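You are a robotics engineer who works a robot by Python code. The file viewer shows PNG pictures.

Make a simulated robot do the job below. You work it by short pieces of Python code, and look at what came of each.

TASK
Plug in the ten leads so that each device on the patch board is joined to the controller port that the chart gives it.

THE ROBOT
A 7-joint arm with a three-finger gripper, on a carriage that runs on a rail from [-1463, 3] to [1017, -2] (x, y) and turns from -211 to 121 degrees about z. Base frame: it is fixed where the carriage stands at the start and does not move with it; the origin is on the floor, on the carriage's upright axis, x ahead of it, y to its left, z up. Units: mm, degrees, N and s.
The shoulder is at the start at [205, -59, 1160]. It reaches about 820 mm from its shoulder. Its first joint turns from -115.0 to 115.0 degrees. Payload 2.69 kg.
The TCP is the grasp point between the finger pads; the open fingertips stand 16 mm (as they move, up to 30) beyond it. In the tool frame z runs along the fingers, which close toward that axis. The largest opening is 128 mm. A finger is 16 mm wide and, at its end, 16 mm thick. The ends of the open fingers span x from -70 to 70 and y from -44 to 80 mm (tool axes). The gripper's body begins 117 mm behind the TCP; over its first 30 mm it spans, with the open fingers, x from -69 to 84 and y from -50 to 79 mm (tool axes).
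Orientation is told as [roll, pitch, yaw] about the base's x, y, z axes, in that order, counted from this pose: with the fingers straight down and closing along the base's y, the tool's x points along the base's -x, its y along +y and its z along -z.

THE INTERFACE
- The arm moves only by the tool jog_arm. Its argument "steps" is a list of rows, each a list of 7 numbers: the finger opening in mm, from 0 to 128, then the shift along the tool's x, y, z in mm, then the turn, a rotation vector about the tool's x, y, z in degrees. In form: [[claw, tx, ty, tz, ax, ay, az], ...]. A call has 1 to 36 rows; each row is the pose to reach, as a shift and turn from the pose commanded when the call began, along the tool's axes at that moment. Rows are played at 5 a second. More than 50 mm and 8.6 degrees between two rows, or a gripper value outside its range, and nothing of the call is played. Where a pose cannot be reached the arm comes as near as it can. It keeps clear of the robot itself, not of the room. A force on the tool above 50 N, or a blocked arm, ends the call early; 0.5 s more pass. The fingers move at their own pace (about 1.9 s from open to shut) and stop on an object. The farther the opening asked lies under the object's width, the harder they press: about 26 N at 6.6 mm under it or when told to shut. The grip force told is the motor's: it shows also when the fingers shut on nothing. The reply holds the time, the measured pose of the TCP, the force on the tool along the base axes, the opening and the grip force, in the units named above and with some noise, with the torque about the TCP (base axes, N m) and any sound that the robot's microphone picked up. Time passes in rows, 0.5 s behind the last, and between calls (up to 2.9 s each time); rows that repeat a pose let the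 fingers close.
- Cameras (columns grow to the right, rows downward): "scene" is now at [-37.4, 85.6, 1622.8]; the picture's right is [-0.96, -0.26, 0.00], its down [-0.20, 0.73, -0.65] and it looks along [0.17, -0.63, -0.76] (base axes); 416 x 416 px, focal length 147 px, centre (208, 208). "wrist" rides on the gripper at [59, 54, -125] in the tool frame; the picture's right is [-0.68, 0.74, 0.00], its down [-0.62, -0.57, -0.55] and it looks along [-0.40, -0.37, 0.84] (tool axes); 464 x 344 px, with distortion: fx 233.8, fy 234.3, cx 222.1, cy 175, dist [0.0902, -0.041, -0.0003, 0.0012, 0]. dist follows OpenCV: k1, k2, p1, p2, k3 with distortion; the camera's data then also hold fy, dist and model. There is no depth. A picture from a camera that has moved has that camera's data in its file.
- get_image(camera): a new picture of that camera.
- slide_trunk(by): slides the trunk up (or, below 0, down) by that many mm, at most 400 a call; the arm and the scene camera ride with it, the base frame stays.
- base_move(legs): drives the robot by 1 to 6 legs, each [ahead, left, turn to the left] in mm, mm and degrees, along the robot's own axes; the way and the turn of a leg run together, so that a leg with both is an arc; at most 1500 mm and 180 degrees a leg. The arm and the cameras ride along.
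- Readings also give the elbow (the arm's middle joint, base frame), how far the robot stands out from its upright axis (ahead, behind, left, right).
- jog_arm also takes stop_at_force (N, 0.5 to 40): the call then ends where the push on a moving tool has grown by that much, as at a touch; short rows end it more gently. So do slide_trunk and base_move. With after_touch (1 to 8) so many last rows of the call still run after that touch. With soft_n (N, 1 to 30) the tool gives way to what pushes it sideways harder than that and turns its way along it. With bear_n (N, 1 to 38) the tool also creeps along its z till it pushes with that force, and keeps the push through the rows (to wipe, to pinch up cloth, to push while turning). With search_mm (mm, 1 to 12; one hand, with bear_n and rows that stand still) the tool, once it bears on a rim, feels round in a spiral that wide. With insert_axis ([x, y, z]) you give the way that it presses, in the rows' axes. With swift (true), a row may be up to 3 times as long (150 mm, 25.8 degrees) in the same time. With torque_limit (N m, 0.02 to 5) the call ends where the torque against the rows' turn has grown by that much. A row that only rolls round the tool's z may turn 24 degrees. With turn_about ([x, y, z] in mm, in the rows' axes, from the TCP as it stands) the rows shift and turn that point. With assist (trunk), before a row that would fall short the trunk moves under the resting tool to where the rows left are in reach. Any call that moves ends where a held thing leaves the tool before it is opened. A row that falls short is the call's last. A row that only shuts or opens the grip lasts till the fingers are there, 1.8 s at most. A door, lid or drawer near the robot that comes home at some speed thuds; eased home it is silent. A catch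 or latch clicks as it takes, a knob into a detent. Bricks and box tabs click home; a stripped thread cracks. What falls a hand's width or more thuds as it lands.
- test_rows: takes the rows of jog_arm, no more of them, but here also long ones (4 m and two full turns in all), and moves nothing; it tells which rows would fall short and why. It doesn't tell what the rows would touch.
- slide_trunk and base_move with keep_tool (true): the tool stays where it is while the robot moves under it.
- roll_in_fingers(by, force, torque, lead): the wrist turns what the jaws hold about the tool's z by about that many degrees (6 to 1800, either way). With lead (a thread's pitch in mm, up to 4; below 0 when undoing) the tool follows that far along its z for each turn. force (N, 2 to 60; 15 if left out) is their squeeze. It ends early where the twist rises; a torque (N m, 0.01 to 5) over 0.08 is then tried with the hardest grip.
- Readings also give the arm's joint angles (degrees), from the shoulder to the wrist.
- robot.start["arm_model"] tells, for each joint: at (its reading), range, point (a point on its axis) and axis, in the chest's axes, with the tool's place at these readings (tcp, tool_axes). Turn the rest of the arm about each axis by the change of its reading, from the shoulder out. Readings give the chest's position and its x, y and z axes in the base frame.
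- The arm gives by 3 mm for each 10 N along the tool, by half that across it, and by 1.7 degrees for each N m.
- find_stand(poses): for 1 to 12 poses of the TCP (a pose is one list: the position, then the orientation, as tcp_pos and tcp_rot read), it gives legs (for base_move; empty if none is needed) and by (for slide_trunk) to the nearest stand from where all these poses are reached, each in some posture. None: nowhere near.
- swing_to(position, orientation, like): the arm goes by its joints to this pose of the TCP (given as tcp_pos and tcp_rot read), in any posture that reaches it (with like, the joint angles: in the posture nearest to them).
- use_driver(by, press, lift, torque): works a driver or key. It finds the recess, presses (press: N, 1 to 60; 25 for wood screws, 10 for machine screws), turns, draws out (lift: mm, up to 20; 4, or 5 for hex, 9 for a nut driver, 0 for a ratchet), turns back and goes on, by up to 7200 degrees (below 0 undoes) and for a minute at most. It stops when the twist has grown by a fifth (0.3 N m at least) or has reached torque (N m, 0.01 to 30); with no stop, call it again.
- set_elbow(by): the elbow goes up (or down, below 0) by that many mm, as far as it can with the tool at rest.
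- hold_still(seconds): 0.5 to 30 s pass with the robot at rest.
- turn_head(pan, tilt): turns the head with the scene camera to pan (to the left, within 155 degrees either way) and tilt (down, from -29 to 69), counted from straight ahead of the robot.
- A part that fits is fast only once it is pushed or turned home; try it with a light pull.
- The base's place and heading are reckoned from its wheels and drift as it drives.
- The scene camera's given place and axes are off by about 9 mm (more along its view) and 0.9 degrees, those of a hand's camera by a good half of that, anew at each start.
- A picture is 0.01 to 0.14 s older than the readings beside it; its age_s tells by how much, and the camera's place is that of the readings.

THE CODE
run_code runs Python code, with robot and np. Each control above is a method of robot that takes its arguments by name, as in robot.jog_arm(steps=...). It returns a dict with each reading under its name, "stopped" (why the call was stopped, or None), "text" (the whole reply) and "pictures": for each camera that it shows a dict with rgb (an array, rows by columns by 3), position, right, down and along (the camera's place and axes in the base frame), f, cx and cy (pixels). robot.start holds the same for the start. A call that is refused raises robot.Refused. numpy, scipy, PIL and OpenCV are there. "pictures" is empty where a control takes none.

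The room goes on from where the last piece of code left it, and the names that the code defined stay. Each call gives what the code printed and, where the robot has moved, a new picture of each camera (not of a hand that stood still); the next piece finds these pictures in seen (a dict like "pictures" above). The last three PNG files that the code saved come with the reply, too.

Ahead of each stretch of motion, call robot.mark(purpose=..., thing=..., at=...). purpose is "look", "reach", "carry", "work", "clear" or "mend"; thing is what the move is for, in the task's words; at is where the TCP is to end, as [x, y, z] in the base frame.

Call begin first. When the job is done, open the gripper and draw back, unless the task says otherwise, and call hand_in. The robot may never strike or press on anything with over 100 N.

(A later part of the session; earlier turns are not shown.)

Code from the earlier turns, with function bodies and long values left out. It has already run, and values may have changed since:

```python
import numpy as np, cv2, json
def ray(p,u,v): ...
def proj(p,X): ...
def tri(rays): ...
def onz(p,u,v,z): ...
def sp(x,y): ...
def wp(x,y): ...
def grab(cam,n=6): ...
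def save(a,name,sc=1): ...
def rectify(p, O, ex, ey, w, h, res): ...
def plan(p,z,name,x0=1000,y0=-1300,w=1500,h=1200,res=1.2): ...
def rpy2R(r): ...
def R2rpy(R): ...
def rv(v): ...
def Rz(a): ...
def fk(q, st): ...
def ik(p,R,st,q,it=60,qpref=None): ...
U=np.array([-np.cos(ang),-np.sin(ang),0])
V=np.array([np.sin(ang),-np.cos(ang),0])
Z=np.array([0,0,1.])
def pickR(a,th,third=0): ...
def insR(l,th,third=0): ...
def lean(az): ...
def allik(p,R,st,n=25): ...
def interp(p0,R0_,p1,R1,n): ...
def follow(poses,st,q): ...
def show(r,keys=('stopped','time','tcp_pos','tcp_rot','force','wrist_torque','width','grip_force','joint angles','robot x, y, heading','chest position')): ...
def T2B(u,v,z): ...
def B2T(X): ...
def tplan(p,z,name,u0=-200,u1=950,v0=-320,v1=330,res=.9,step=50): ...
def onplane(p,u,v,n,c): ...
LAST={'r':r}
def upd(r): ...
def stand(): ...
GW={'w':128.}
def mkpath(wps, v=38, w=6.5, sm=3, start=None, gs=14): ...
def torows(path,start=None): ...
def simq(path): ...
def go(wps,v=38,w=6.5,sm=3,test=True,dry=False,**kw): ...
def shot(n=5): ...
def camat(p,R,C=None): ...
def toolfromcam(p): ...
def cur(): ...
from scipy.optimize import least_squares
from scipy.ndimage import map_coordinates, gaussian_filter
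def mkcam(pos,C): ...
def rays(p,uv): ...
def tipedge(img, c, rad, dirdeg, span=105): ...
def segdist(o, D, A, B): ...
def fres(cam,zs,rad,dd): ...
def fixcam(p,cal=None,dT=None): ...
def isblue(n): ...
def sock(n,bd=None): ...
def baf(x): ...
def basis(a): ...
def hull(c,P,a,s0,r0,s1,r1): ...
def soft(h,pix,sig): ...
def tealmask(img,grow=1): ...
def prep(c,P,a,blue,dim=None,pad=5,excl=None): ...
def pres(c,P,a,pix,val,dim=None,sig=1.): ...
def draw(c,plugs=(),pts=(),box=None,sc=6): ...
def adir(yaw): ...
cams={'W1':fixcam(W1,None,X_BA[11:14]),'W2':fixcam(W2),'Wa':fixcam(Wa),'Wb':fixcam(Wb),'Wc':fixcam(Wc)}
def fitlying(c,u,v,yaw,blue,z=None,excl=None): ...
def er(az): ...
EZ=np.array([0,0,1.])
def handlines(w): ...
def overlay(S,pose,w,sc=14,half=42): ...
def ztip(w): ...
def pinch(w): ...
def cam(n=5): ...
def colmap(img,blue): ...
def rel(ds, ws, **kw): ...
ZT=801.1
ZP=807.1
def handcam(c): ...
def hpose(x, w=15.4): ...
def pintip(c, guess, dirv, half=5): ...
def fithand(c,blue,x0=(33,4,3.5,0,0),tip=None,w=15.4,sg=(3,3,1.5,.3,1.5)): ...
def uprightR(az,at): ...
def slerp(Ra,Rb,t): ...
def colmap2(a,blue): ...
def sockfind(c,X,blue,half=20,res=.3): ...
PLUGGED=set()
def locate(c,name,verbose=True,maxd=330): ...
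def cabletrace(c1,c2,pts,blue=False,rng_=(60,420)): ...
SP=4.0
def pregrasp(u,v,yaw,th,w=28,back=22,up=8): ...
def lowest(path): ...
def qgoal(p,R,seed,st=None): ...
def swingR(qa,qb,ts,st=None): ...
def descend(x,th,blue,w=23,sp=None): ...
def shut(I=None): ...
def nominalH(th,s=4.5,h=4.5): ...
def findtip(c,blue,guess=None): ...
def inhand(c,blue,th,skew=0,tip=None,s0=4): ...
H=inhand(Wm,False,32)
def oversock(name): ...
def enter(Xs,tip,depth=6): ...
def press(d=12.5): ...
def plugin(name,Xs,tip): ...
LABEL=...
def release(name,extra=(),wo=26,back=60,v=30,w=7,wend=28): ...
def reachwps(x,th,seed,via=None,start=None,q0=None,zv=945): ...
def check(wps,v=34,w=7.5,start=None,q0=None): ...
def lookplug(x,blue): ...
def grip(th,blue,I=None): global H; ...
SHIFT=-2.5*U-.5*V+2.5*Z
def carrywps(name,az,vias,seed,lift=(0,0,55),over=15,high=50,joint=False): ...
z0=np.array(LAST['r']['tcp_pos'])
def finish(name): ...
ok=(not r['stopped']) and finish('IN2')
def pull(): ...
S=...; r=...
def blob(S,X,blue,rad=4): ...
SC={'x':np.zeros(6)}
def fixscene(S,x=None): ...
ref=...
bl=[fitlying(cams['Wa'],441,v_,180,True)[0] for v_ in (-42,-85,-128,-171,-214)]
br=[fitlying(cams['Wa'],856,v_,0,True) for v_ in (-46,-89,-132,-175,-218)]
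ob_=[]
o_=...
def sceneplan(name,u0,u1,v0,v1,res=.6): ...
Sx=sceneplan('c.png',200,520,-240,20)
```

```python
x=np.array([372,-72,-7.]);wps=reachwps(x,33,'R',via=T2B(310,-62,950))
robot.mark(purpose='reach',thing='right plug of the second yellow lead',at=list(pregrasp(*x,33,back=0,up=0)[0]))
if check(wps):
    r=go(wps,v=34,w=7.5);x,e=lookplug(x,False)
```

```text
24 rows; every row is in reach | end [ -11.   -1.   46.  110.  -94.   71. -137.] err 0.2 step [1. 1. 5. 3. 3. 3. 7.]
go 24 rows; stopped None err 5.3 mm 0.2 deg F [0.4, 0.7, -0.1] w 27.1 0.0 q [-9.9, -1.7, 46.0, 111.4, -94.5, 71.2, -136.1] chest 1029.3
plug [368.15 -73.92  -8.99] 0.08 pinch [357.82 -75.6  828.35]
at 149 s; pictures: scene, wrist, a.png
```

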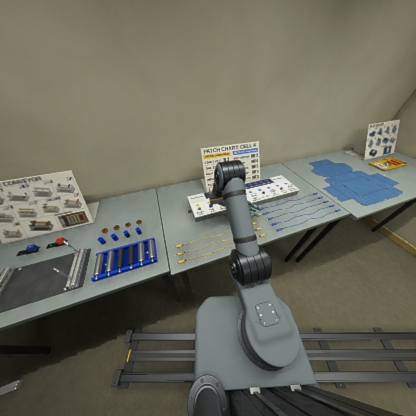

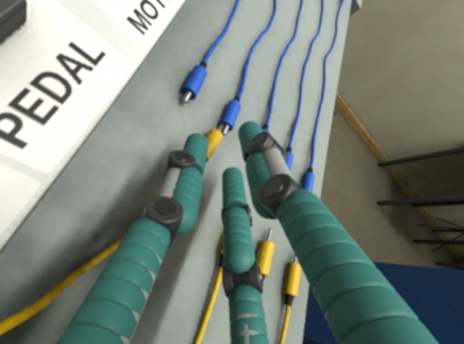

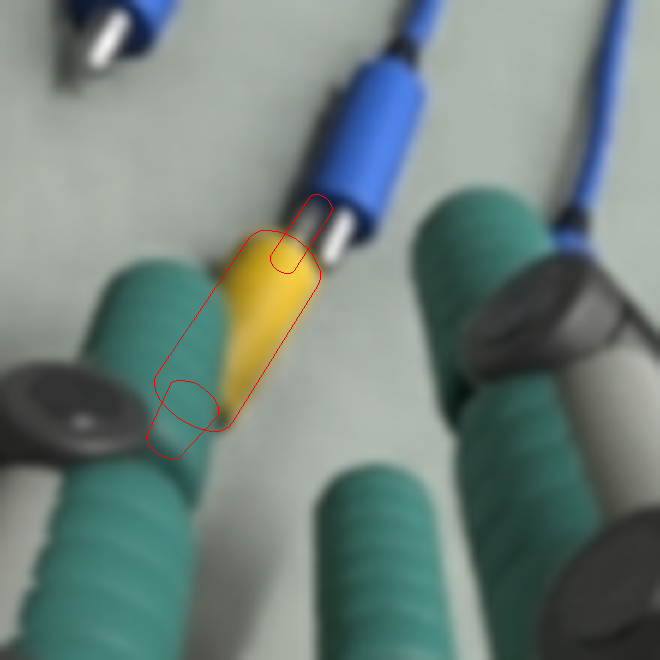

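```python
def descend(x,th,blue,w=23,sp=None):
    sp=SP if sp is None else sp
    a=adir(x[2]);Rp=pickR(a,th);G=T2B(x[0],x[1],ZT+8)+sp*a
    p,R=cur();P0=p+R@pinch(w);P1=G+5*Z-2*a
    n=max(3,int(np.ceil(np.linalg.norm(P1-P0)/5)));path=[]
    for k in range(1,n+1):
        Rk=slerp(R,Rp,min(1,k/(n-1)));f=k/n;fh=min(1,f*1.5)
        lat=np.cross(Z,a);d=P1-P0;Pk=P0+(d@lat)*lat*fh+(d-(d@lat)*lat)*f
        path.append((Pk-Rk@pinch(w),Rk,w if k>1 else GW['w']))
    for dz in (2.5,.5,-1.5,-3.5,-5.5,-7,-8.5): path.append((G+dz*Z-Rp@pinch(w),Rp,w))
    r=upd(robot.jog_arm(steps=torows(path,(p,R)),stop_at_force=3));GW['w']=w
    c=cam();t,R=c['tool'];Pn=t+R@pinch(r['width']);zz=Pn[2]-3.2
    x2,e=fitlying(c,*x,blue,z=zz);a2=adir(x2[2]);d=Pn-T2B(x2[0],x2[1],zz)
    ta=R[:,2]*[1,1,0];ta/=np.linalg.norm(ta)
    info=dict(s=d@a2,lat=d@np.cross(Z,a2),dyaw=np.degrees(np.arcsin(np.cross(ta,a2)[2])),z=Pn[2],e=e)
    print('touch:',str(r['stopped'])[:17],'F',r['force'],{k:round(float(v),2) for k,v in info.items()})
    save(draw(c,[(T2B(x2[0],x2[1],zz),a2)],box=(190,112,265,190),sc=5),'b.png')
    info['a']=a2;info['ok']=bool(r['stopped']) and e<.16 and abs(info['lat'])<3 and abs(info['dyaw'])<6 and -1<info['s']<10 and abs(Pn[2]-ZT-8.5)<3.5
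    return info
def shut(I=None):
    d=np.zeros(3)
    if I is not None and not(2.3<I['s']<5.8): d=(SP-I['s'])*I['a']
    pre=[d+.5*Z,d+.3*Z,d] if np.linalg.norm(d)>0 else []
    return rel(pre+[d-Z*.7,d-Z*1.3,d-Z*1.3],[GW['w']]*len(pre)+[17,6,6])
I=descend(x,33,False)
if I['ok'] and grip(33,False,I):
    H0=H;H=inhand(cam(1),False,33,tip=(233,128))
    wps=carrywps('D4',-60,[((335,-55,885),.3),((290,0,915),.75),((267,65,912),1)],[-10,-5,35,92,-45,48,-17],lift=(-6,-3,50),over=22,high=50,joint=True)
    if check(wps,32,7):
        r=go(wps,v=32,w=7);c,Xs,tip=oversock('D4');print(findtip(c,False))
```

```text
touch: stopped in row 9: F [-0.4, -0.4, 1.6] {'s': 4.42, 'lat': 1.07, 'dyaw': -0.72, 'z': 810.46, 'e': 0.11}
rel 3 stopped None F [-0.6, 0.1, 2.2] T [0.01, 0.05, -0.02] w 15.8 23.1 {}
in hand [231.25 125.  ] 3.06 -61 [32.28  0.57  5.64  0.23  1.6 ] [ 1.32  8.06 57.46]
in hand [233 128] 0 0 [33.36  3.47  4.41 -0.04 -0.24] [-0.19  8.18 54.06]
29 rows; every row is in reach | end [-17.   6.  33.  91. -54.  50. -23.] err 0.0 step [1. 1. 4. 2. 2. 2. 6.]
go 29 rows; stopped None err 4.3 mm 0.4 deg F [-0.2, 0.5, 0.2] w 15.8 22.6 q [-15.5, 5.2, 32.7, 90.0, -52.9, 50.5, -24.1] chest 1029.3
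sockets [('D6', [1.2, 1.7]), ('D4', [-1.0, 2.3]), ('D5', [0.2, 2.0])] shift [-2.3  0.4  2.3]
hole [262.7   90.14 847.63] True tip [264.15  92.52 871.25] axis [ 0.01  0.   -1.  ]
(array([233.75, 127.  ]), np.float64(0.7725808122368328), np.float64(-24.582428250155775))
at 166 s; pictures: scene, wrist, a.png, b.png
```

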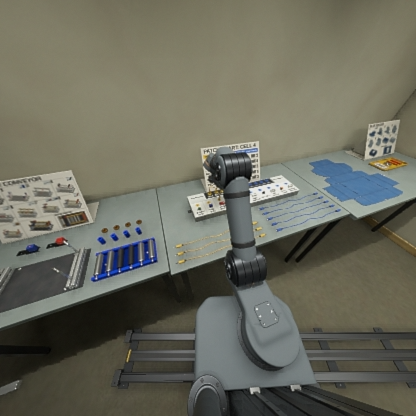

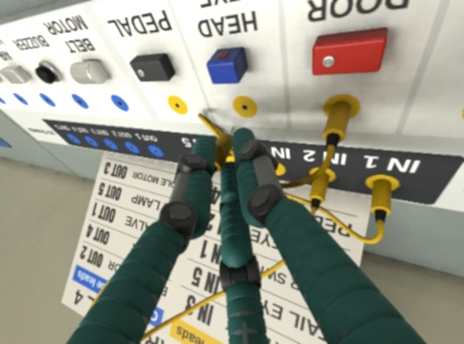

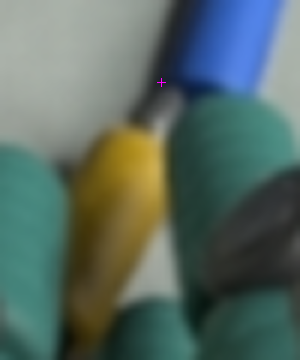

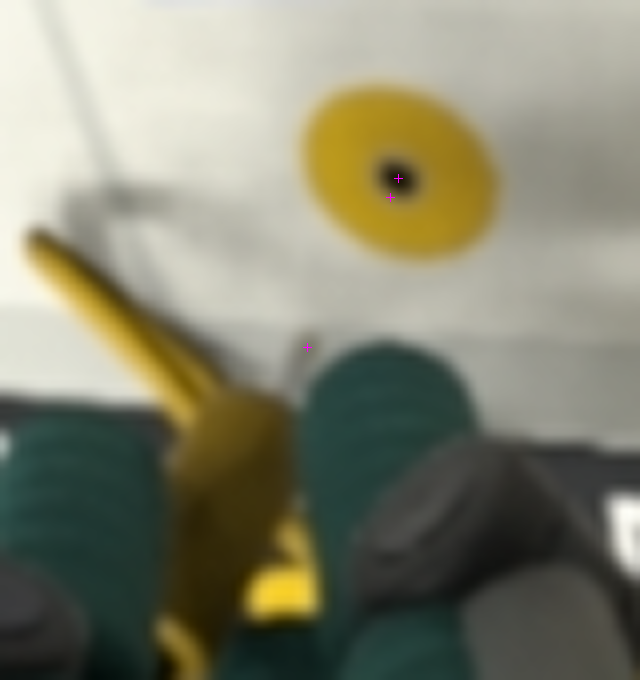

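```python
def holeat(c,X,blue):
    half,res=9,.2;a=rectify(c,X-half*U+half*V,U,-V,2*half,2*half,res)
    g=gaussian_filter(a[...,2] if blue else a[...,:2].mean(2),3);yy,xx=np.mgrid[:g.shape[0],:g.shape[1]];n0=half/res
    rr=np.hypot(xx-n0,yy-n0)*res;i=np.argmin(np.where(rr<3,g,1e9));c0=np.array([xx.ravel()[i],yy.ravel()[i]],float);mn=g.ravel()[i]
    base=np.percentile(g[(rr>4.5)&(rr<7.5)],60);rr=np.hypot(xx-c0[0],yy-c0[1])*res
    wt=np.clip(mn+.4*(base-mn)-g,0,None)*(rr<2.8);c1=np.array([(wt*xx).sum(),(wt*yy).sum()])/wt.sum()
    return X+(c1[0]*res-half)*U+(half-c1[1]*res)*V,1-mn/base
LOG=[]
def plugin(name,Xs,tip):
    robot.mark(purpose='work',thing='plug into '+LABEL[name],at=list(cur()[0]+Xs-tip-11*Z))
    dl=(Xs-tip)*[1,1,0];h=tip[2]-Xs[2]-5.5;n=max(2,int(np.ceil(h/4.5)))
    r=rel([dl*min(1,k/max(1,n-1))-Z*h*k/n for k in range(1,n+1)],6,stop_at_force=4)
    if r['stopped']: print('BLOCKED');return False
    c=cam();t,R=c['tool'];X2,sh,ok=locate(c,name,False);tp=t+R@H['tip']
    if not sh.any(): X2=Xs
    if not ok:
        X3,dark=holeat(c,X2,isblue(name));print('dot',(B2T(X3)-B2T(X2)).round(1),round(dark,2))
        if dark>.3: X2=X3
    d=X2-tp;print('second look: off',(B2T(X2)-B2T(tp)).round(1),ok)
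    save(draw(c,[],[X2,tp],box=(210,102,260,147),sc=8),'a.png')
    h=-d[2];dl=d*[1,1,0]
    if np.linalg.norm(dl)>3.5 or not 2<h<10: print('ODD');return False
    zs=[h*.3,h*.55]+list(np.arange(h-1.5,h+5.6,1.75))
    r=rel([dl*min(1,k/1.5)-Z*z for k,z in enumerate(zs,1)],6,stop_at_force=6)
    c=cam(2);t,R=c['tool'];tq=t+R@H['tip'];X4,sh,_=locate(c,name,False);dep=(X4[2] if sh.any() else X2[2])-tq[2]
    print('depth',round(dep,1),'moved',(B2T(tq)-B2T(tp)).round(1));LOG.append((name,B2T(X2)-B2T(tp),B2T(tq)-B2T(tp)))
    if dep<2.2 and tp[2]-tq[2]<h+2.2:
        print('NOT IN');save(draw(c,[],[X4,tq],box=(210,107,260,152),sc=10),'b.png');return False
    return finish(name,max(0,11.5-dep))
def finish(name,left=6.5):
    r=press(left+7.5-max(0,LAST['r']['force'][2])/1.7)
    if 'snap' not in str(r.get('heard')): print('NO SNAP');return False
    r=pull();ok=min(r['force'][2],r['mean force'][2])<-1.2 and not r.get('heard')
    print('holds' if ok else 'PULL UNCLEAR')
    if ok: PLUGGED.add(name)
    return ok
def rel(ds,ws,**kw):
    R=cur()[1];ws=ws if hasattr(ws,'__len__') else [ws]*len(ds)
    rows=[[float(w)]+[float(t) for t in R.T@np.array(d,float)]+[0,0,0] for d,w in zip(ds,ws)]
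    r=upd(robot.jog_arm(steps=rows,**kw));GW['w']=ws[-1]
    print(' rel',len(rows),str(r['stopped'])[:17],'F',r['force'],'w',r['width'],r['grip_force'],r.get('heard',''))
    return r
H=inhand(c,False,33,tip=(233.3,127.6));t,R=c['tool'];tip=t+R@H['tip']
ok=plugin('D4',Xs,tip)
if ok:
    p,R=cur();r=release('D4',[(p-100*R[:,2]+10*Z,R,28)]);c=cam();save(c['rgb'],'b.png',2)
```

```text
in hand [233.3 127.6] 0 0 [33.45  3.08  4.33 -0.04 -0.24] [-0.19  8.51 54.31]
 rel 4 None F [-0.6, 0.9, -0.2] w 15.8 22.6 
second look: off [-0.4 -1.1 -4.5] True
 rel 7 None F [-0.4, -1.5, 2.7] w 15.8 23.1 
depth 3.6 moved [-2.2 -1.3 -8.1]
 rel 6 None F [-0.4, -1.1, 11.1] w 15.8 22.8 snap
 rel 4 None F [0.2, -6.1, -5.9] w 15.8 22.7 
holds
released 9 None [-0.1, 0.2, -0.4] None [-19.4, 3.4, 22.0, 93.1, -53.1, 61.3, -27.9]
at 178 s; pictures: scene, wrist, a.png, b.png
```

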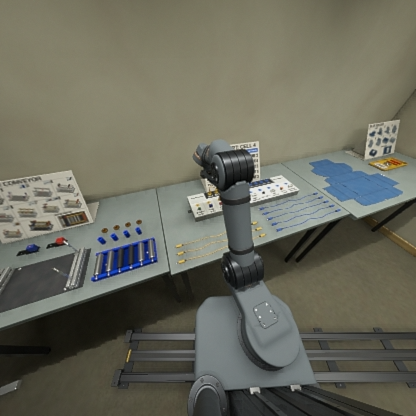

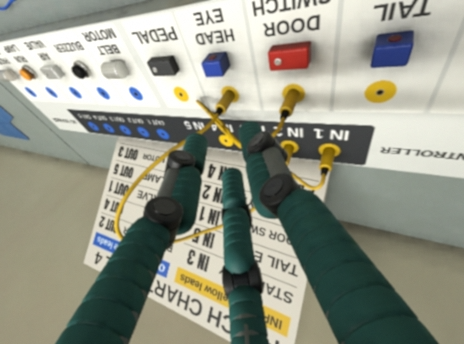

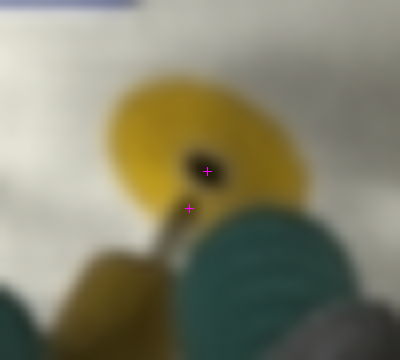

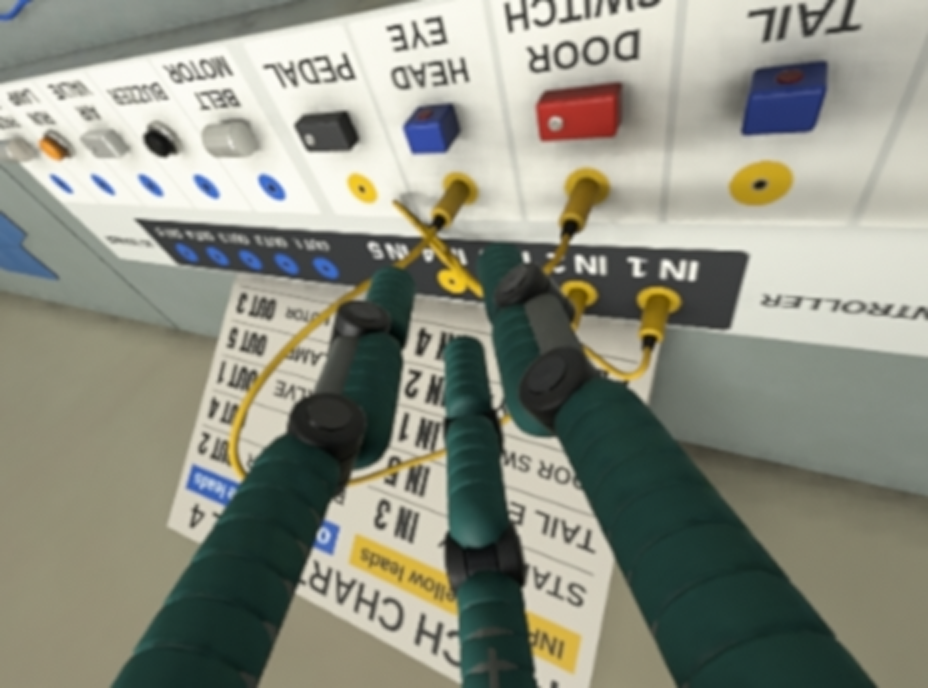

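```python
def fetch(x,th,blue,seed,what,via=None,zv=935):
    x=np.array(x,float);wps=reachwps(x,th,seed,via=via,zv=zv)
    robot.mark(purpose='reach',thing=what,at=list(pregrasp(*x,th,back=0,up=0)[0]))
    if not check(wps): return False
    r=go(wps,v=34,w=7.5)
    if r['stopped']: return False
    x2,e=lookplug(x,blue);LAST['x']=x2
    if e>.14 or np.linalg.norm(x2[:2]-x[:2])>14 or abs(x2[2]-x[2])>14: print('CHECK FIT');return False
    return take(x2,th,blue)
def take(x,th,blue):
    I=descend(x,th,blue);LAST['I']=I
    return I['ok'] and grip(th,blue,I)
ok=fetch([-101,-122,180],31,False,'L','left plug of the third yellow lead',zv=940)
if ok:
    wps=carrywps('IN4',-10,[((40,-75,900),.4),((250,-10,955),.85),((335,75,945),1),((308,145,905),1)],[0,-5,40,80,0,40,-110],lift=(22,5,45),high=40)
    print(lowest(mkpath(wps,34,7)));check(wps,34,7)
```

```text
20 rows; every row is in reach | end [ -25.   33.   43.  126.   38.   76. -100.] err 0.1 step [ 3.  5.  5. 12.  9. 12. 10.]
go 20 rows; stopped None err 3.2 mm 0.3 deg F [0.3, -0.1, 1.0] w 27.6 0.1 q [-26.6, 35.5, 43.9, 124.8, 36.7, 76.2, -100.1] chest 1029.2
plug [-101.39 -123.11  179.05] 0.09 pinch [ -85.91 -123.64  825.6 ]
touch: stopped in row 9: F [0.9, -0.7, 0.1] {'s': 3.95, 'lat': 0.61, 'dyaw': -1.3, 'z': 809.36, 'e': 0.09}
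 rel 3 None F [0.8, 0.4, 3.3] w 15.6 24.7 
in hand [231.5 128. ] 8.3 -80 [31.11  2.85  4.72  0.03  0.19] [ 0.15  6.99 55.35]
[[-106, -115, 814], [-99, -114, 828], [-85, -129, 851], [-65, -123, 866], [-42, -116, 875], [-20, -108, 884], [3, -101, 893], [26, -92, 903], [49, -84, 913], [72, -76, 922], [97, -68, 931], [122, -61, 939], [147, -53, 947], [173, -44, 956], [198, -36, 965], [206, -38, 973], [233, -30, 980], [257, -16, 983], [281, 6, 980], [306, 30, 976], [323, 54, 970], [321, 80, 958], [311, 107, 942], [299, 130, 926], [290, 143, 905], [288, 145, 891], [288, 145, 890]]
27 rows; every row is in reach | end [ -10.   17.   40.   77.    4.   40. -125.] err 0.0 step [2. 2. 5. 4. 5. 5. 5.]
at 192 s; pictures: scene, wrist, b.png, a.png
```

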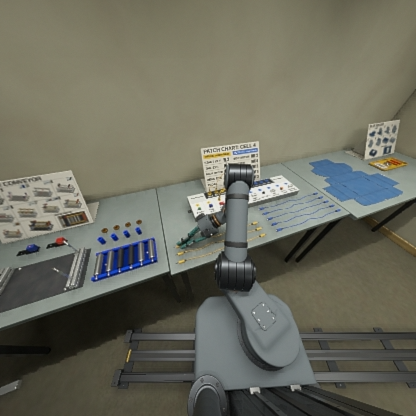

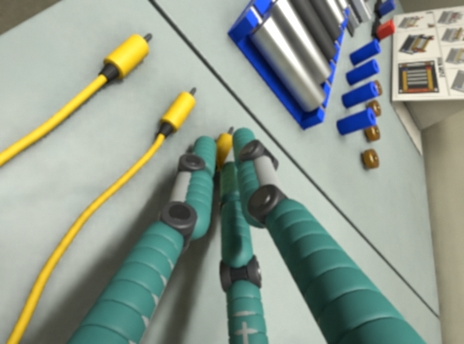

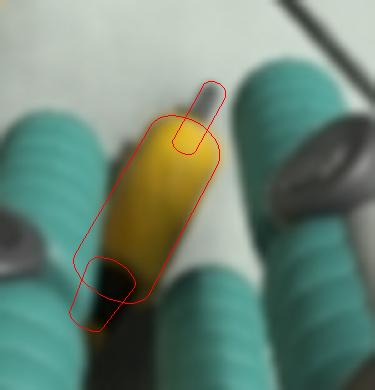

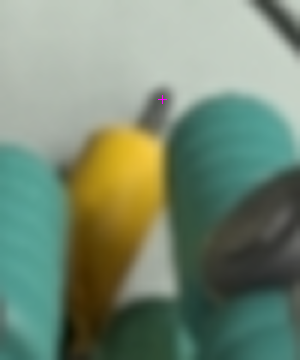

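```python
r=go(wps,v=34,w=7);c,Xs,tip=oversock('IN4');save(c['rgb'],'c.png',2)
```

```text
go 27 rows; stopped None err 4.7 mm 0.1 deg F [0.4, 0.0, 0.6] w 15.2 24.7 q [-8.3, 15.3, 40.2, 76.4, 3.6, 39.4, -124.0] chest 1029.4
sockets [('IN4', [-3.0, 3.3]), ('IN5', [-2.1, 3.2])] shift [-2.4  1.1  2.4]
hole [292.19 167.35 847.64] True tip [289.46 169.52 863.44] axis [-0. -0. -1.]
at 201 s; pictures: scene, wrist, b.png, c.png
```

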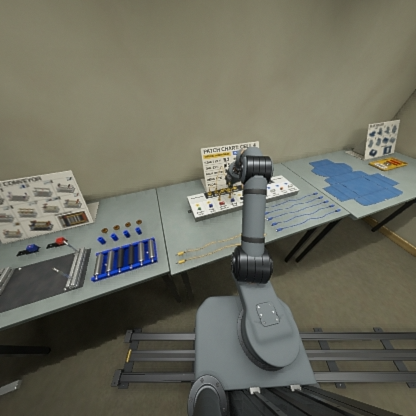

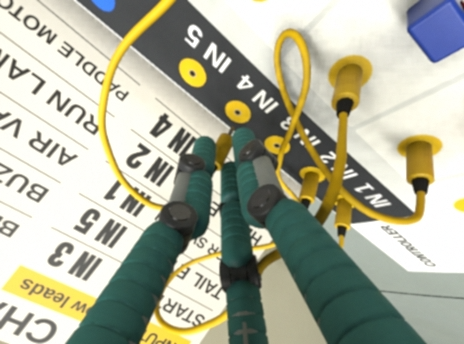

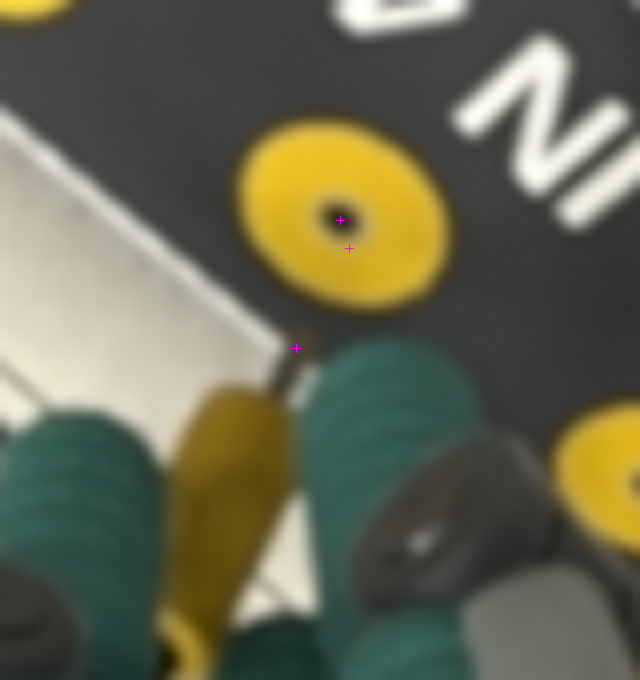

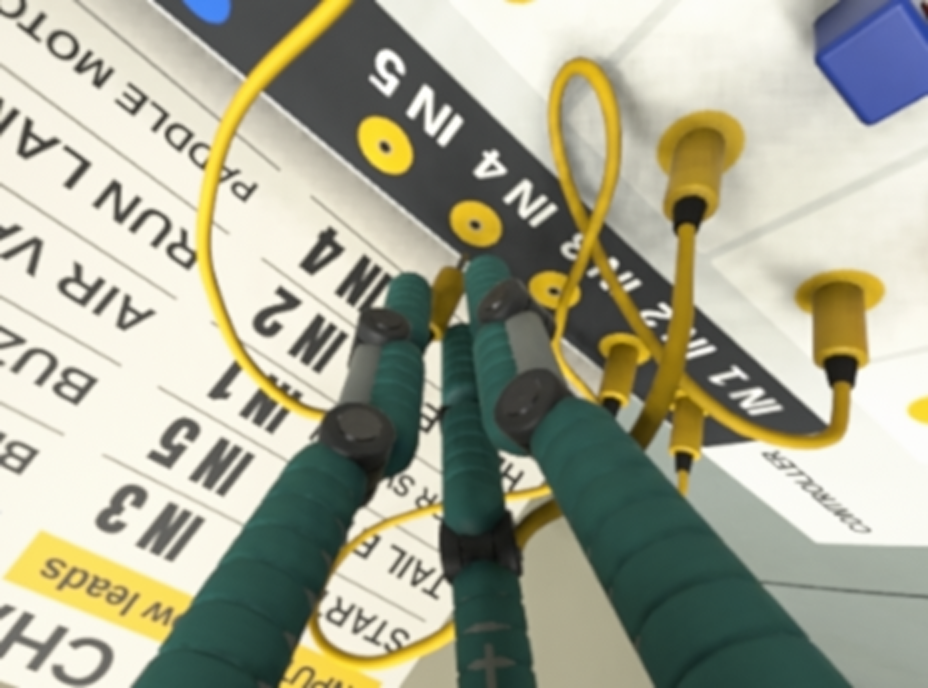

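```python
ok=plugin('IN4',Xs,tip)
if ok:
    p,R=cur();r=release('IN4',[(p-100*R[:,2]+10*Z,R,28)]);c=cam();save(c['rgb'],'b.png',2);Sx=sceneplan('c.png',150,520,-250,20,.8)
```

```text
rel 3 stopped in row 3: F [0.5, 0.0, 0.7] w 15.5 23.9 
BLOCKED
at 202 s; pictures: scene, wrist
```

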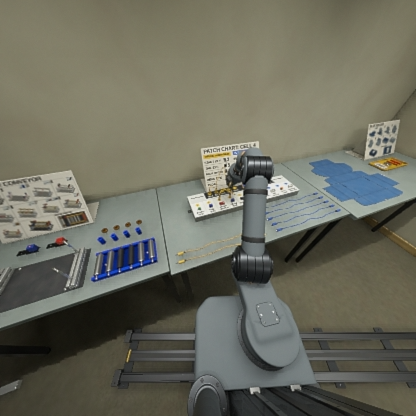

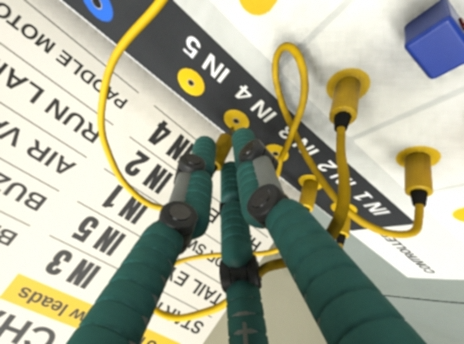

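```python
def plugin(name,Xs,tip,skip=False):
    robot.mark(purpose='work',thing='plug into '+LABEL[name],at=list(cur()[0]+Xs-tip-11*Z))
    if not skip:
        dl=(Xs-tip)*[1,1,0];h=tip[2]-Xs[2]-5.5;n=max(2,int(np.ceil(h/4.5)))
        r=rel([dl*min(1,k/max(1,n-1))-Z*h*k/n for k in range(1,n+1)],6,stop_at_force=7)
        if r['stopped']: print('BLOCKED');return False
    c=cam();t,R=c['tool'];X2,sh,ok=locate(c,name,False);tp=t+R@H['tip']
    if not sh.any(): X2=Xs
    if not ok:
        X3,dark=holeat(c,X2,isblue(name));print('dot',(B2T(X3)-B2T(X2)).round(1),round(dark,2))
        if dark>.3: X2=X3
    d=X2-tp;print('second look: off',(B2T(X2)-B2T(tp)).round(1),ok)
    save(draw(c,[],[X2,tp],box=(210,102,260,147),sc=8),'a.png')
    h=-d[2];dl=d*[1,1,0]
    if np.linalg.norm(dl)>3.5 or not 2<h<12: print('ODD');return False
    zs=[h*.3,h*.55]+list(np.arange(h-1.5,h+5.6,1.75))
    r=rel([dl*min(1,k/1.5)-Z*z for k,z in enumerate(zs,1)],6,stop_at_force=7)
    c=cam(2);t,R=c['tool'];tq=t+R@H['tip'];X4,sh,_=locate(c,name,False);dep=(X4[2] if sh.any() else X2[2])-tq[2]
    print('depth',round(dep,1),'moved',(B2T(tq)-B2T(tp)).round(1));LOG.append((name,B2T(X2)-B2T(tp),B2T(tq)-B2T(tp)))
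    if dep<2.2 and tp[2]-tq[2]<h+2.2:
        print('NOT IN');save(draw(c,[],[X4,tq],box=(210,107,260,152),sc=10),'b.png');return False
    return finish(name,max(0,11.5-dep))
ok=plugin('IN4',Xs,tip,skip=True)
if ok:
    p,R=cur();r=release('IN4',[(p-100*R[:,2]+10*Z,R,28)]);c=cam();save(c['rgb'],'b.png',2);Sx=sceneplan('c.png',150,520,-250,20,.8)
```

```text
second look: off [-0.3  0.6 -9.8] True
 rel 7 None F [-0.5, -0.3, 3.4] w 15.5 24.0 
depth 0.6 moved [  0.    0.2 -12.2]
 rel 6 None F [-0.3, 2.6, 14.1] w 15.5 24.2 snap
 rel 4 None F [-0.1, 0.6, -3.0] w 15.5 23.9 
holds
released 9 None [0.5, -0.1, 0.0] None [-6.6, 15.4, 25.5, 85.6, 1.1, 46.2, -126.1]
at 213 s; pictures: scene, wrist, a.png, b.png, c.png
```

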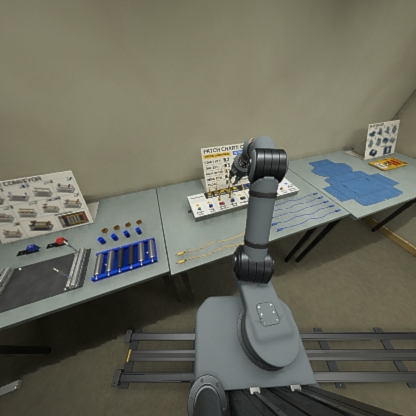

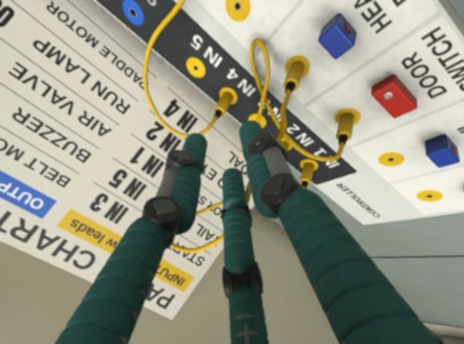

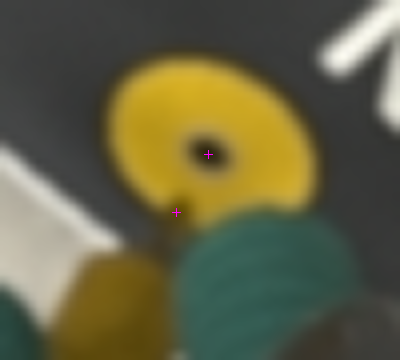

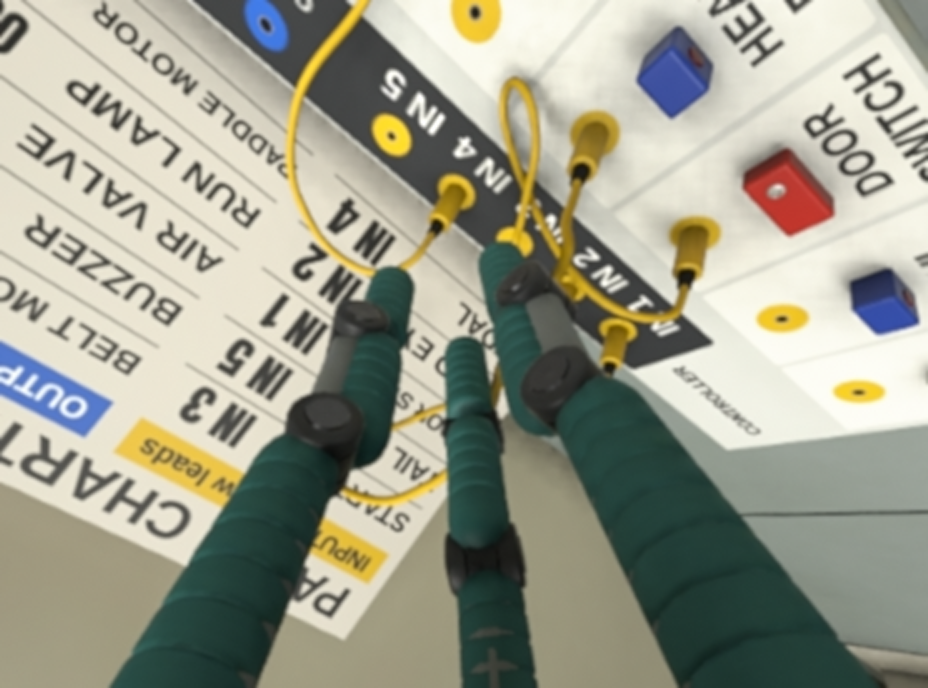

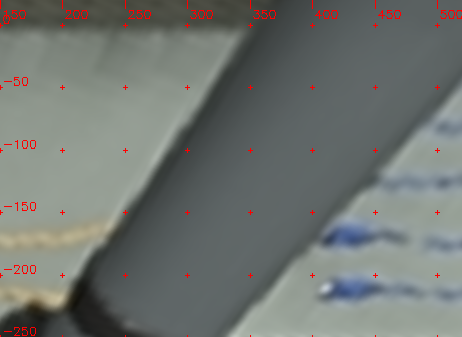

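```python
def findplugs(c,blue,u0,u1,v0,v1,yawhint=0,res=.5):
    a=np.clip(rectify(c,T2B(u0,v1,ZP),U,-V,u1-u0,v1-v0,res),0,255);m=(colmap(a,blue)>(38 if blue else 55)).astype(np.uint8)
    m=cv2.morphologyEx(m,cv2.MORPH_OPEN,cv2.getStructuringElement(cv2.MORPH_ELLIPSE,(17,17)))
    n,lab,st_,cen=cv2.connectedComponentsWithStats(m);out=[]
    for i in range(1,n):
        if not 150<st_[i,4]*res*res<900: continue
        yy,xx=np.nonzero(lab==i);P=np.c_[xx*res+u0,v1-yy*res];w_,v_=np.linalg.eigh(np.cov(P.T));d=v_[:,1]
        if d@[np.cos(np.radians(yawhint)),np.sin(np.radians(yawhint))]<0: d=-d
        try: x,e=fitlying(c,*(P.mean(0)-14*d),np.degrees(np.arctan2(d[1],d[0])),blue)
        except Exception: continue
        x[2]=(x[2]-yawhint+180)%360-180+yawhint;out.append((x,round(e,2)))
    return out
def peek(x,th,blue,seed,what,via=None,zv=950,up=75,box=None):
    x=np.array(x,float);wps=reachwps(x,th,seed,via=via,zv=zv);pp,Rp,_=wps[-1]
    wps=wps[:3]+[(pp+up*Z-30*Rp[:,2],Rp,28)]
    robot.mark(purpose='reach',thing=what,at=list(pregrasp(*x,th,back=0,up=0)[0]))
    if not check(wps): return
    go(wps,v=34,w=7.5);c=cam();box=box or (x[0]-110,x[0]+130,x[1]-110,x[1]+110)
    L=findplugs(c,blue,*box,yawhint=x[2]);print(L);tplan(c,ZP,'c.png',*box,res=.45,step=50);return L
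L=peek([325,-125,-20],33,False,'R','right plug of the third yellow lead',via=T2B(280,-50,960))
```

```text
19 rows; would fall short: row 11, 12, 13, 14 (row 11: joint 7 at its end (1 is at the shoulder); short by 5.0 mm and 4.0 degrees; another posture of the arm reaches the last pose; with assist the robot looks  | end [  -3.  -20.   35.  104.  -79.   97. -156.] err 5.5 step [ 4.  7.  3. 11.  8. 10.  7.]
at 213 s; pictures: scene, wrist
```

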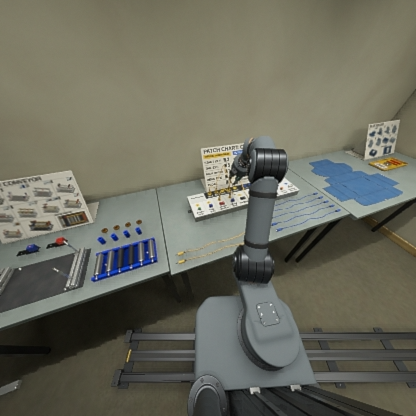

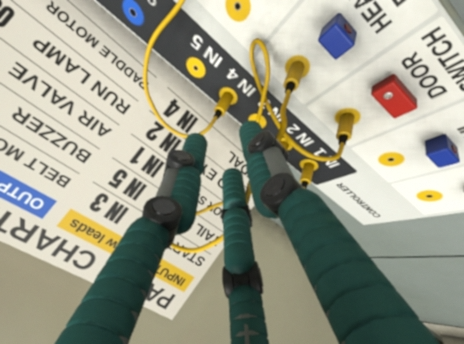

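```python
def jointwps(pg,Rg,seed,ts=(.2,.4,.6,.8),w=28,zmin=None,start=None,q0=None):
    p,R=start if start is not None else cur();qa=np.array(LAST['r']['joint angles']) if q0 is None else q0
    qg,e=qgoal(pg,Rg,seed);assert e<1,('out of reach',qg,e)
    st=stand();off=p-fk(qa,st)[0];out=[]
    for i,t_ in enumerate(ts):
        pk,Rk=fk(qa+(qg-qa)*t_,st)[:2];pk=pk+off*(1-t_)
        if zmin is not None: pk=pk+Z*max(0,zmin[i]-(pk+Rk@pinch(w))[2])
        out.append((pk,Rk,w))
    return out+[(pg,Rg,w)]
def peek(x,th,blue,seed,what,up=75,box=None,zmin=(960,955,945,925),dry=False):
    x=np.array(x,float);pp,Rp=pregrasp(*x,th);wps=jointwps(pp+up*Z-30*Rp[:,2],Rp,seed,zmin=zmin)
    robot.mark(purpose='reach',thing=what,at=list(pregrasp(*x,th,back=0,up=0)[0]))
    if not check(wps) or dry: print(lowest(mkpath(wps,34,7.5)));return
    go(wps,v=34,w=7.5);c=cam();box=box or (x[0]-110,x[0]+130,x[1]-110,x[1]+110)
    L=findplugs(c,blue,*box,yawhint=x[2]);print(L);tplan(c,ZP,'c.png',*box,res=.45,step=50);return L
L=peek([325,-125,-15],33,False,'R','right plug of the third yellow lead',dry=True)
```

```text
19 rows; every row is in reach | end [ -17.   -2.   30.  113.  -82.   87. -152.] err 0.0 step [1. 2. 2. 4. 6. 7. 4.]
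[[278, 85, 951], [273, 75, 951], [265, 56, 951], [256, 35, 952], [250, 15, 953], [248, -6, 954], [219, -2, 953], [217, -24, 951], [220, -44, 948], [224, -64, 945], [229, -83, 941], [236, -98, 937], [244, -110, 931], [253, -121, 925], [261, -128, 922], [270, -130, 921], [278, -132, 921], [281, -133, 920], [282, -133, 920]]
at 213 s; pictures: scene, wrist
```

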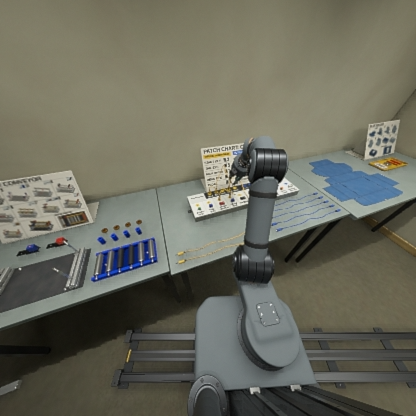

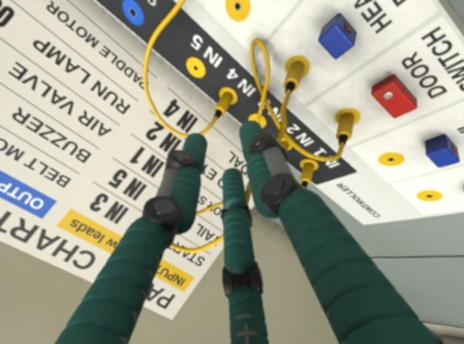

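```python
L=peek([325,-125,-15],33,False,'R','right plug of the third yellow lead')
```

```text
19 rows; every row is in reach | end [ -17.   -2.   30.  113.  -82.   87. -152.] err 0.0 step [1. 2. 2. 4. 6. 7. 4.]
go 19 rows; stopped stopped in row 13: the force on the tool passed its limit at 52 N (the readings are from after the stop); the commanded pose is now the measured one err 73.2 mm 43.7 deg F [4.9, -17.1, -6.5] w 28.5 0.1 q [-10.9, 0.6, 24.1, 90.1, -52.7, 84.8, -154.2] chest 1029.8
[(array([387.9 , -94.18, -62.37]), 0.13), (array([ 307.79, -168.5 ,   -0.6 ]), 0.11), (array([ 302.86, -212.  ,   -0.7 ]), 0.11)]
at 217 s; hardest force stop 52 N; pictures: scene, wrist, c.png
```

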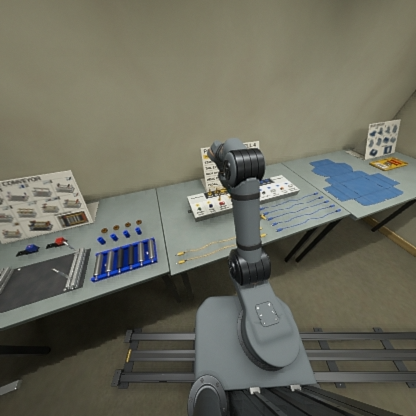

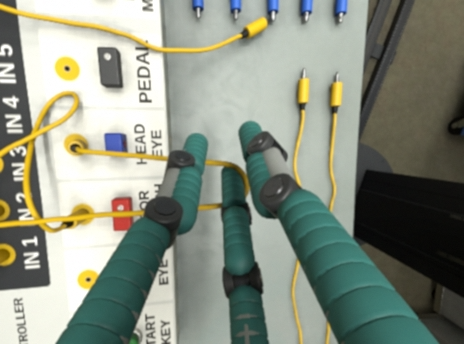

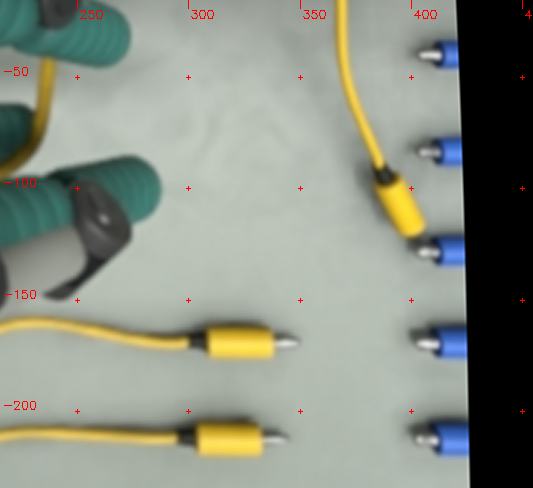

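```python
p,R=cur();FT=er(210)*22+EZ*22;print(B2T(p+R@FT),B2T(p+R[:,2]*100)-B2T(p))
Rb=uprightR(-10,H['a'])
wps=[(p+30*V-5*Z,R,34),(T2B(240,50,980)-Rb@FT,Rb,40)]
robot.mark(purpose='mend',thing='loop of the HEAD EYE lead, caught on a finger',at=list(wps[-1][0]))
if check(wps,20,6):
    r=go(wps,v=20,w=6);c=cam();save(c['rgb'],'c.png',2)
```

```text
[232.64 -55.81 933.6 ] [ 43.74 -11.34 -89.21]
17 rows; every row is in reach | end [  -3.   11.   10.  106.    5.   40. -126.] err 0.0 step [1. 1. 3. 5. 6. 5. 3.]
go 17 rows; stopped None err 7.0 mm 0.8 deg F [-0.7, -0.5, -0.9] w 39.3 0.1 q [-2.4, 10.9, 9.8, 106.4, 3.2, 40.6, -124.9] chest 1029.9
at 221 s; pictures: scene, wrist, c.png
```

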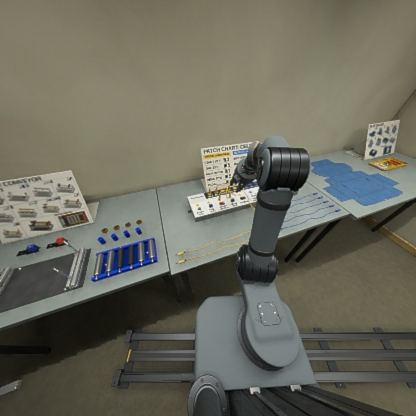

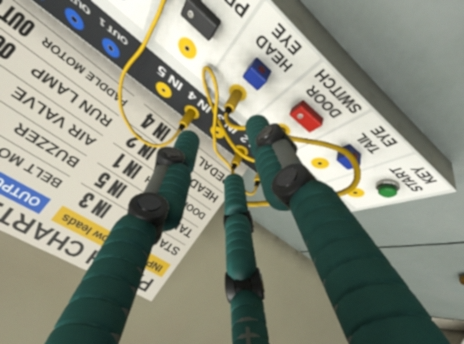

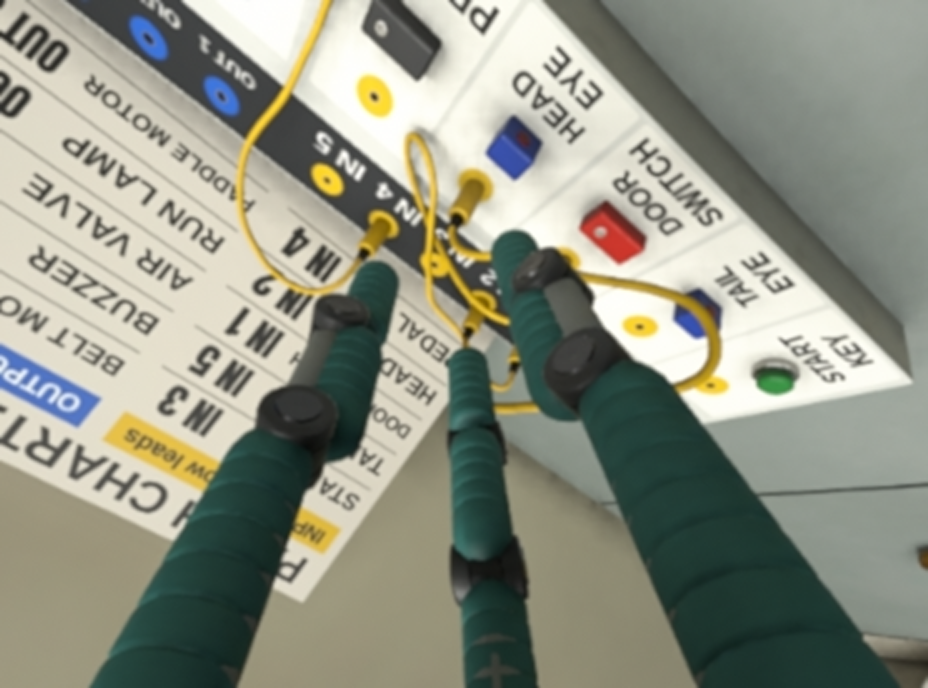

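```python
def seated(c,names,nm='b.png',sc=7,half=17):
    vis=[]
    for n in names:
        X=sock(n)+SHIFT;uv=proj(c,X+14*Z)[0].round().astype(int)
        if not(half<uv[0]<464-half and half<uv[1]<344-half): continue
        vis.append(draw(c,[(X+28*Z,-Z)],box=(uv[0]-half,uv[1]-half,uv[0]+half,uv[1]+half),sc=sc))
    save(np.hstack(vis),nm)
seated(c,['D4','IN2','IN4'],half=24)
p,R=cur()
r=rel([-R[:,2]*d for d in np.arange(5,46,5)],34,stop_at_force=7)
c=cam();save(c['rgb'],'c.png',2)
```

```text
rel 9 None F [0.6, -0.3, -0.3] w 34.4 0.1
at 223 s; pictures: scene, wrist, b.png, c.png
```

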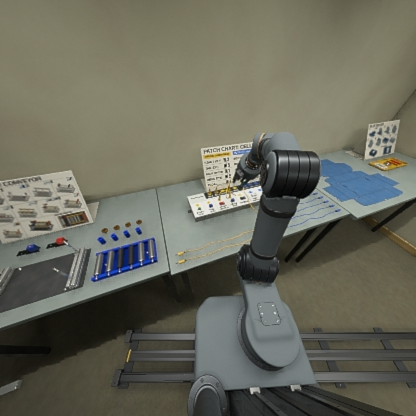

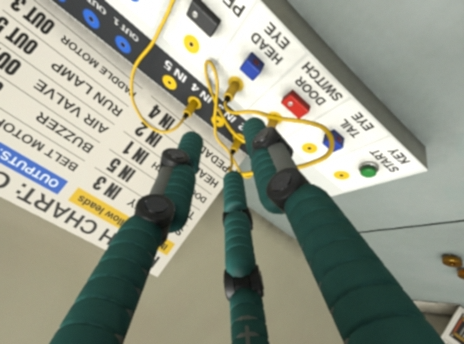

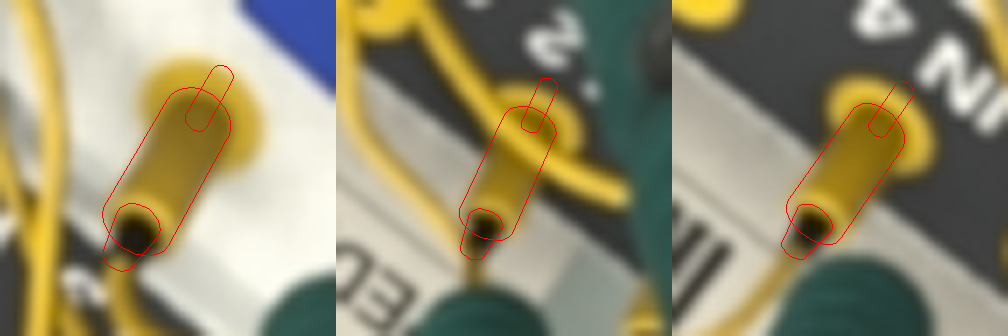

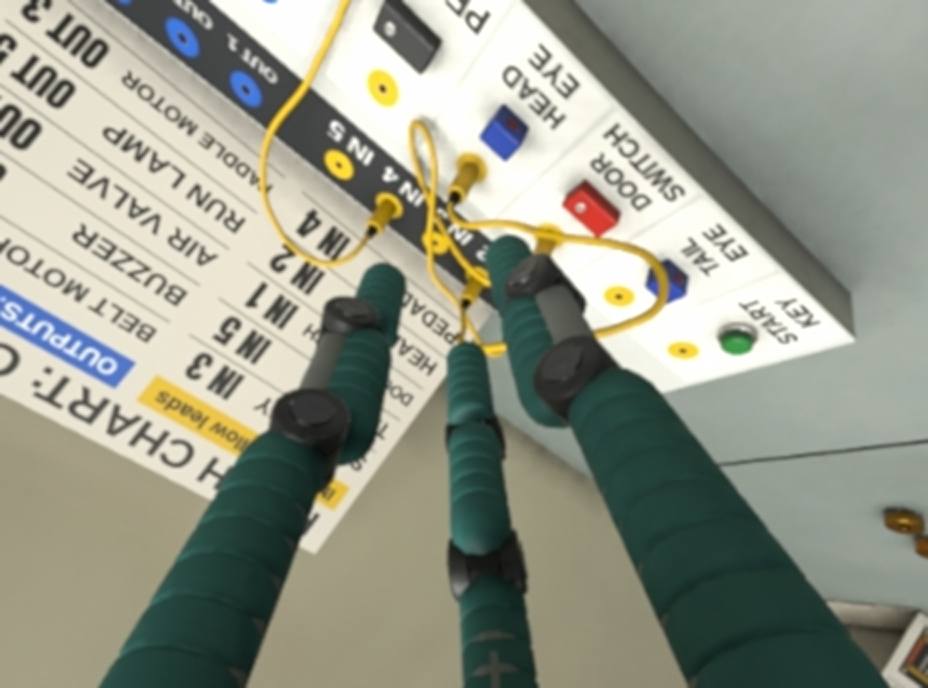

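```python
Rk=pickR(adir(0),36);Pk=T2B(388,-57,ZT+8)
wps=jointwps(Pk+70*Z-Rk@pinch(10),Rk,'R',w=28,zmin=(1010,990,965,925))+[(Pk+22*Z-Rk@pinch(10),Rk,10)]
wps[-2]=(wps[-2][0],Rk,10)
robot.mark(purpose='reach',thing='cable of the third yellow lead, to turn its plug',at=list(Pk-Rk@pinch(10)))
print(lowest(mkpath(wps,34,7.5)))
if check(wps):
    r=go(wps,v=34,w=7.5);c=cam();t,R=c['tool'];print(B2T(t+R@pinch(10)))
    save(draw(c,[],[Pk+11*V-8*Z,Pk-11*V-8*Z],box=(120,40,350,240),sc=4),'c.png');print(findplugs(c,False,330,450,-150,-30,yawhint=-60))
```

```text
[[250, -13, 1000], [254, -19, 1000], [262, -31, 1001], [270, -44, 1001], [278, -56, 1001], [288, -67, 999], [272, -52, 993], [281, -64, 986], [291, -75, 980], [301, -83, 972], [313, -92, 965], [324, -98, 957], [334, -100, 947], [345, -101, 936], [355, -101, 926], [366, -96, 914], [374, -88, 902], [381, -78, 890], [387, -70, 873], [388, -68, 846], [388, -46, 832], [388, -46, 831]]
22 rows; every row is in reach | end [  -5.   -3.   43.  114.  -99.   63. -135.] err 0.0 step [0. 1. 5. 3. 7. 6. 6.]
go 22 rows; stopped None err 2.2 mm 0.5 deg F [-0.4, -0.2, 0.0] w 10.5 0.0 q [-5.6, -1.5, 42.8, 114.2, -99.2, 62.1, -135.9] chest 1027.8
[388.5  -59.2  830.73]
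[]
at 228 s; pictures: scene, wrist, c.png
```

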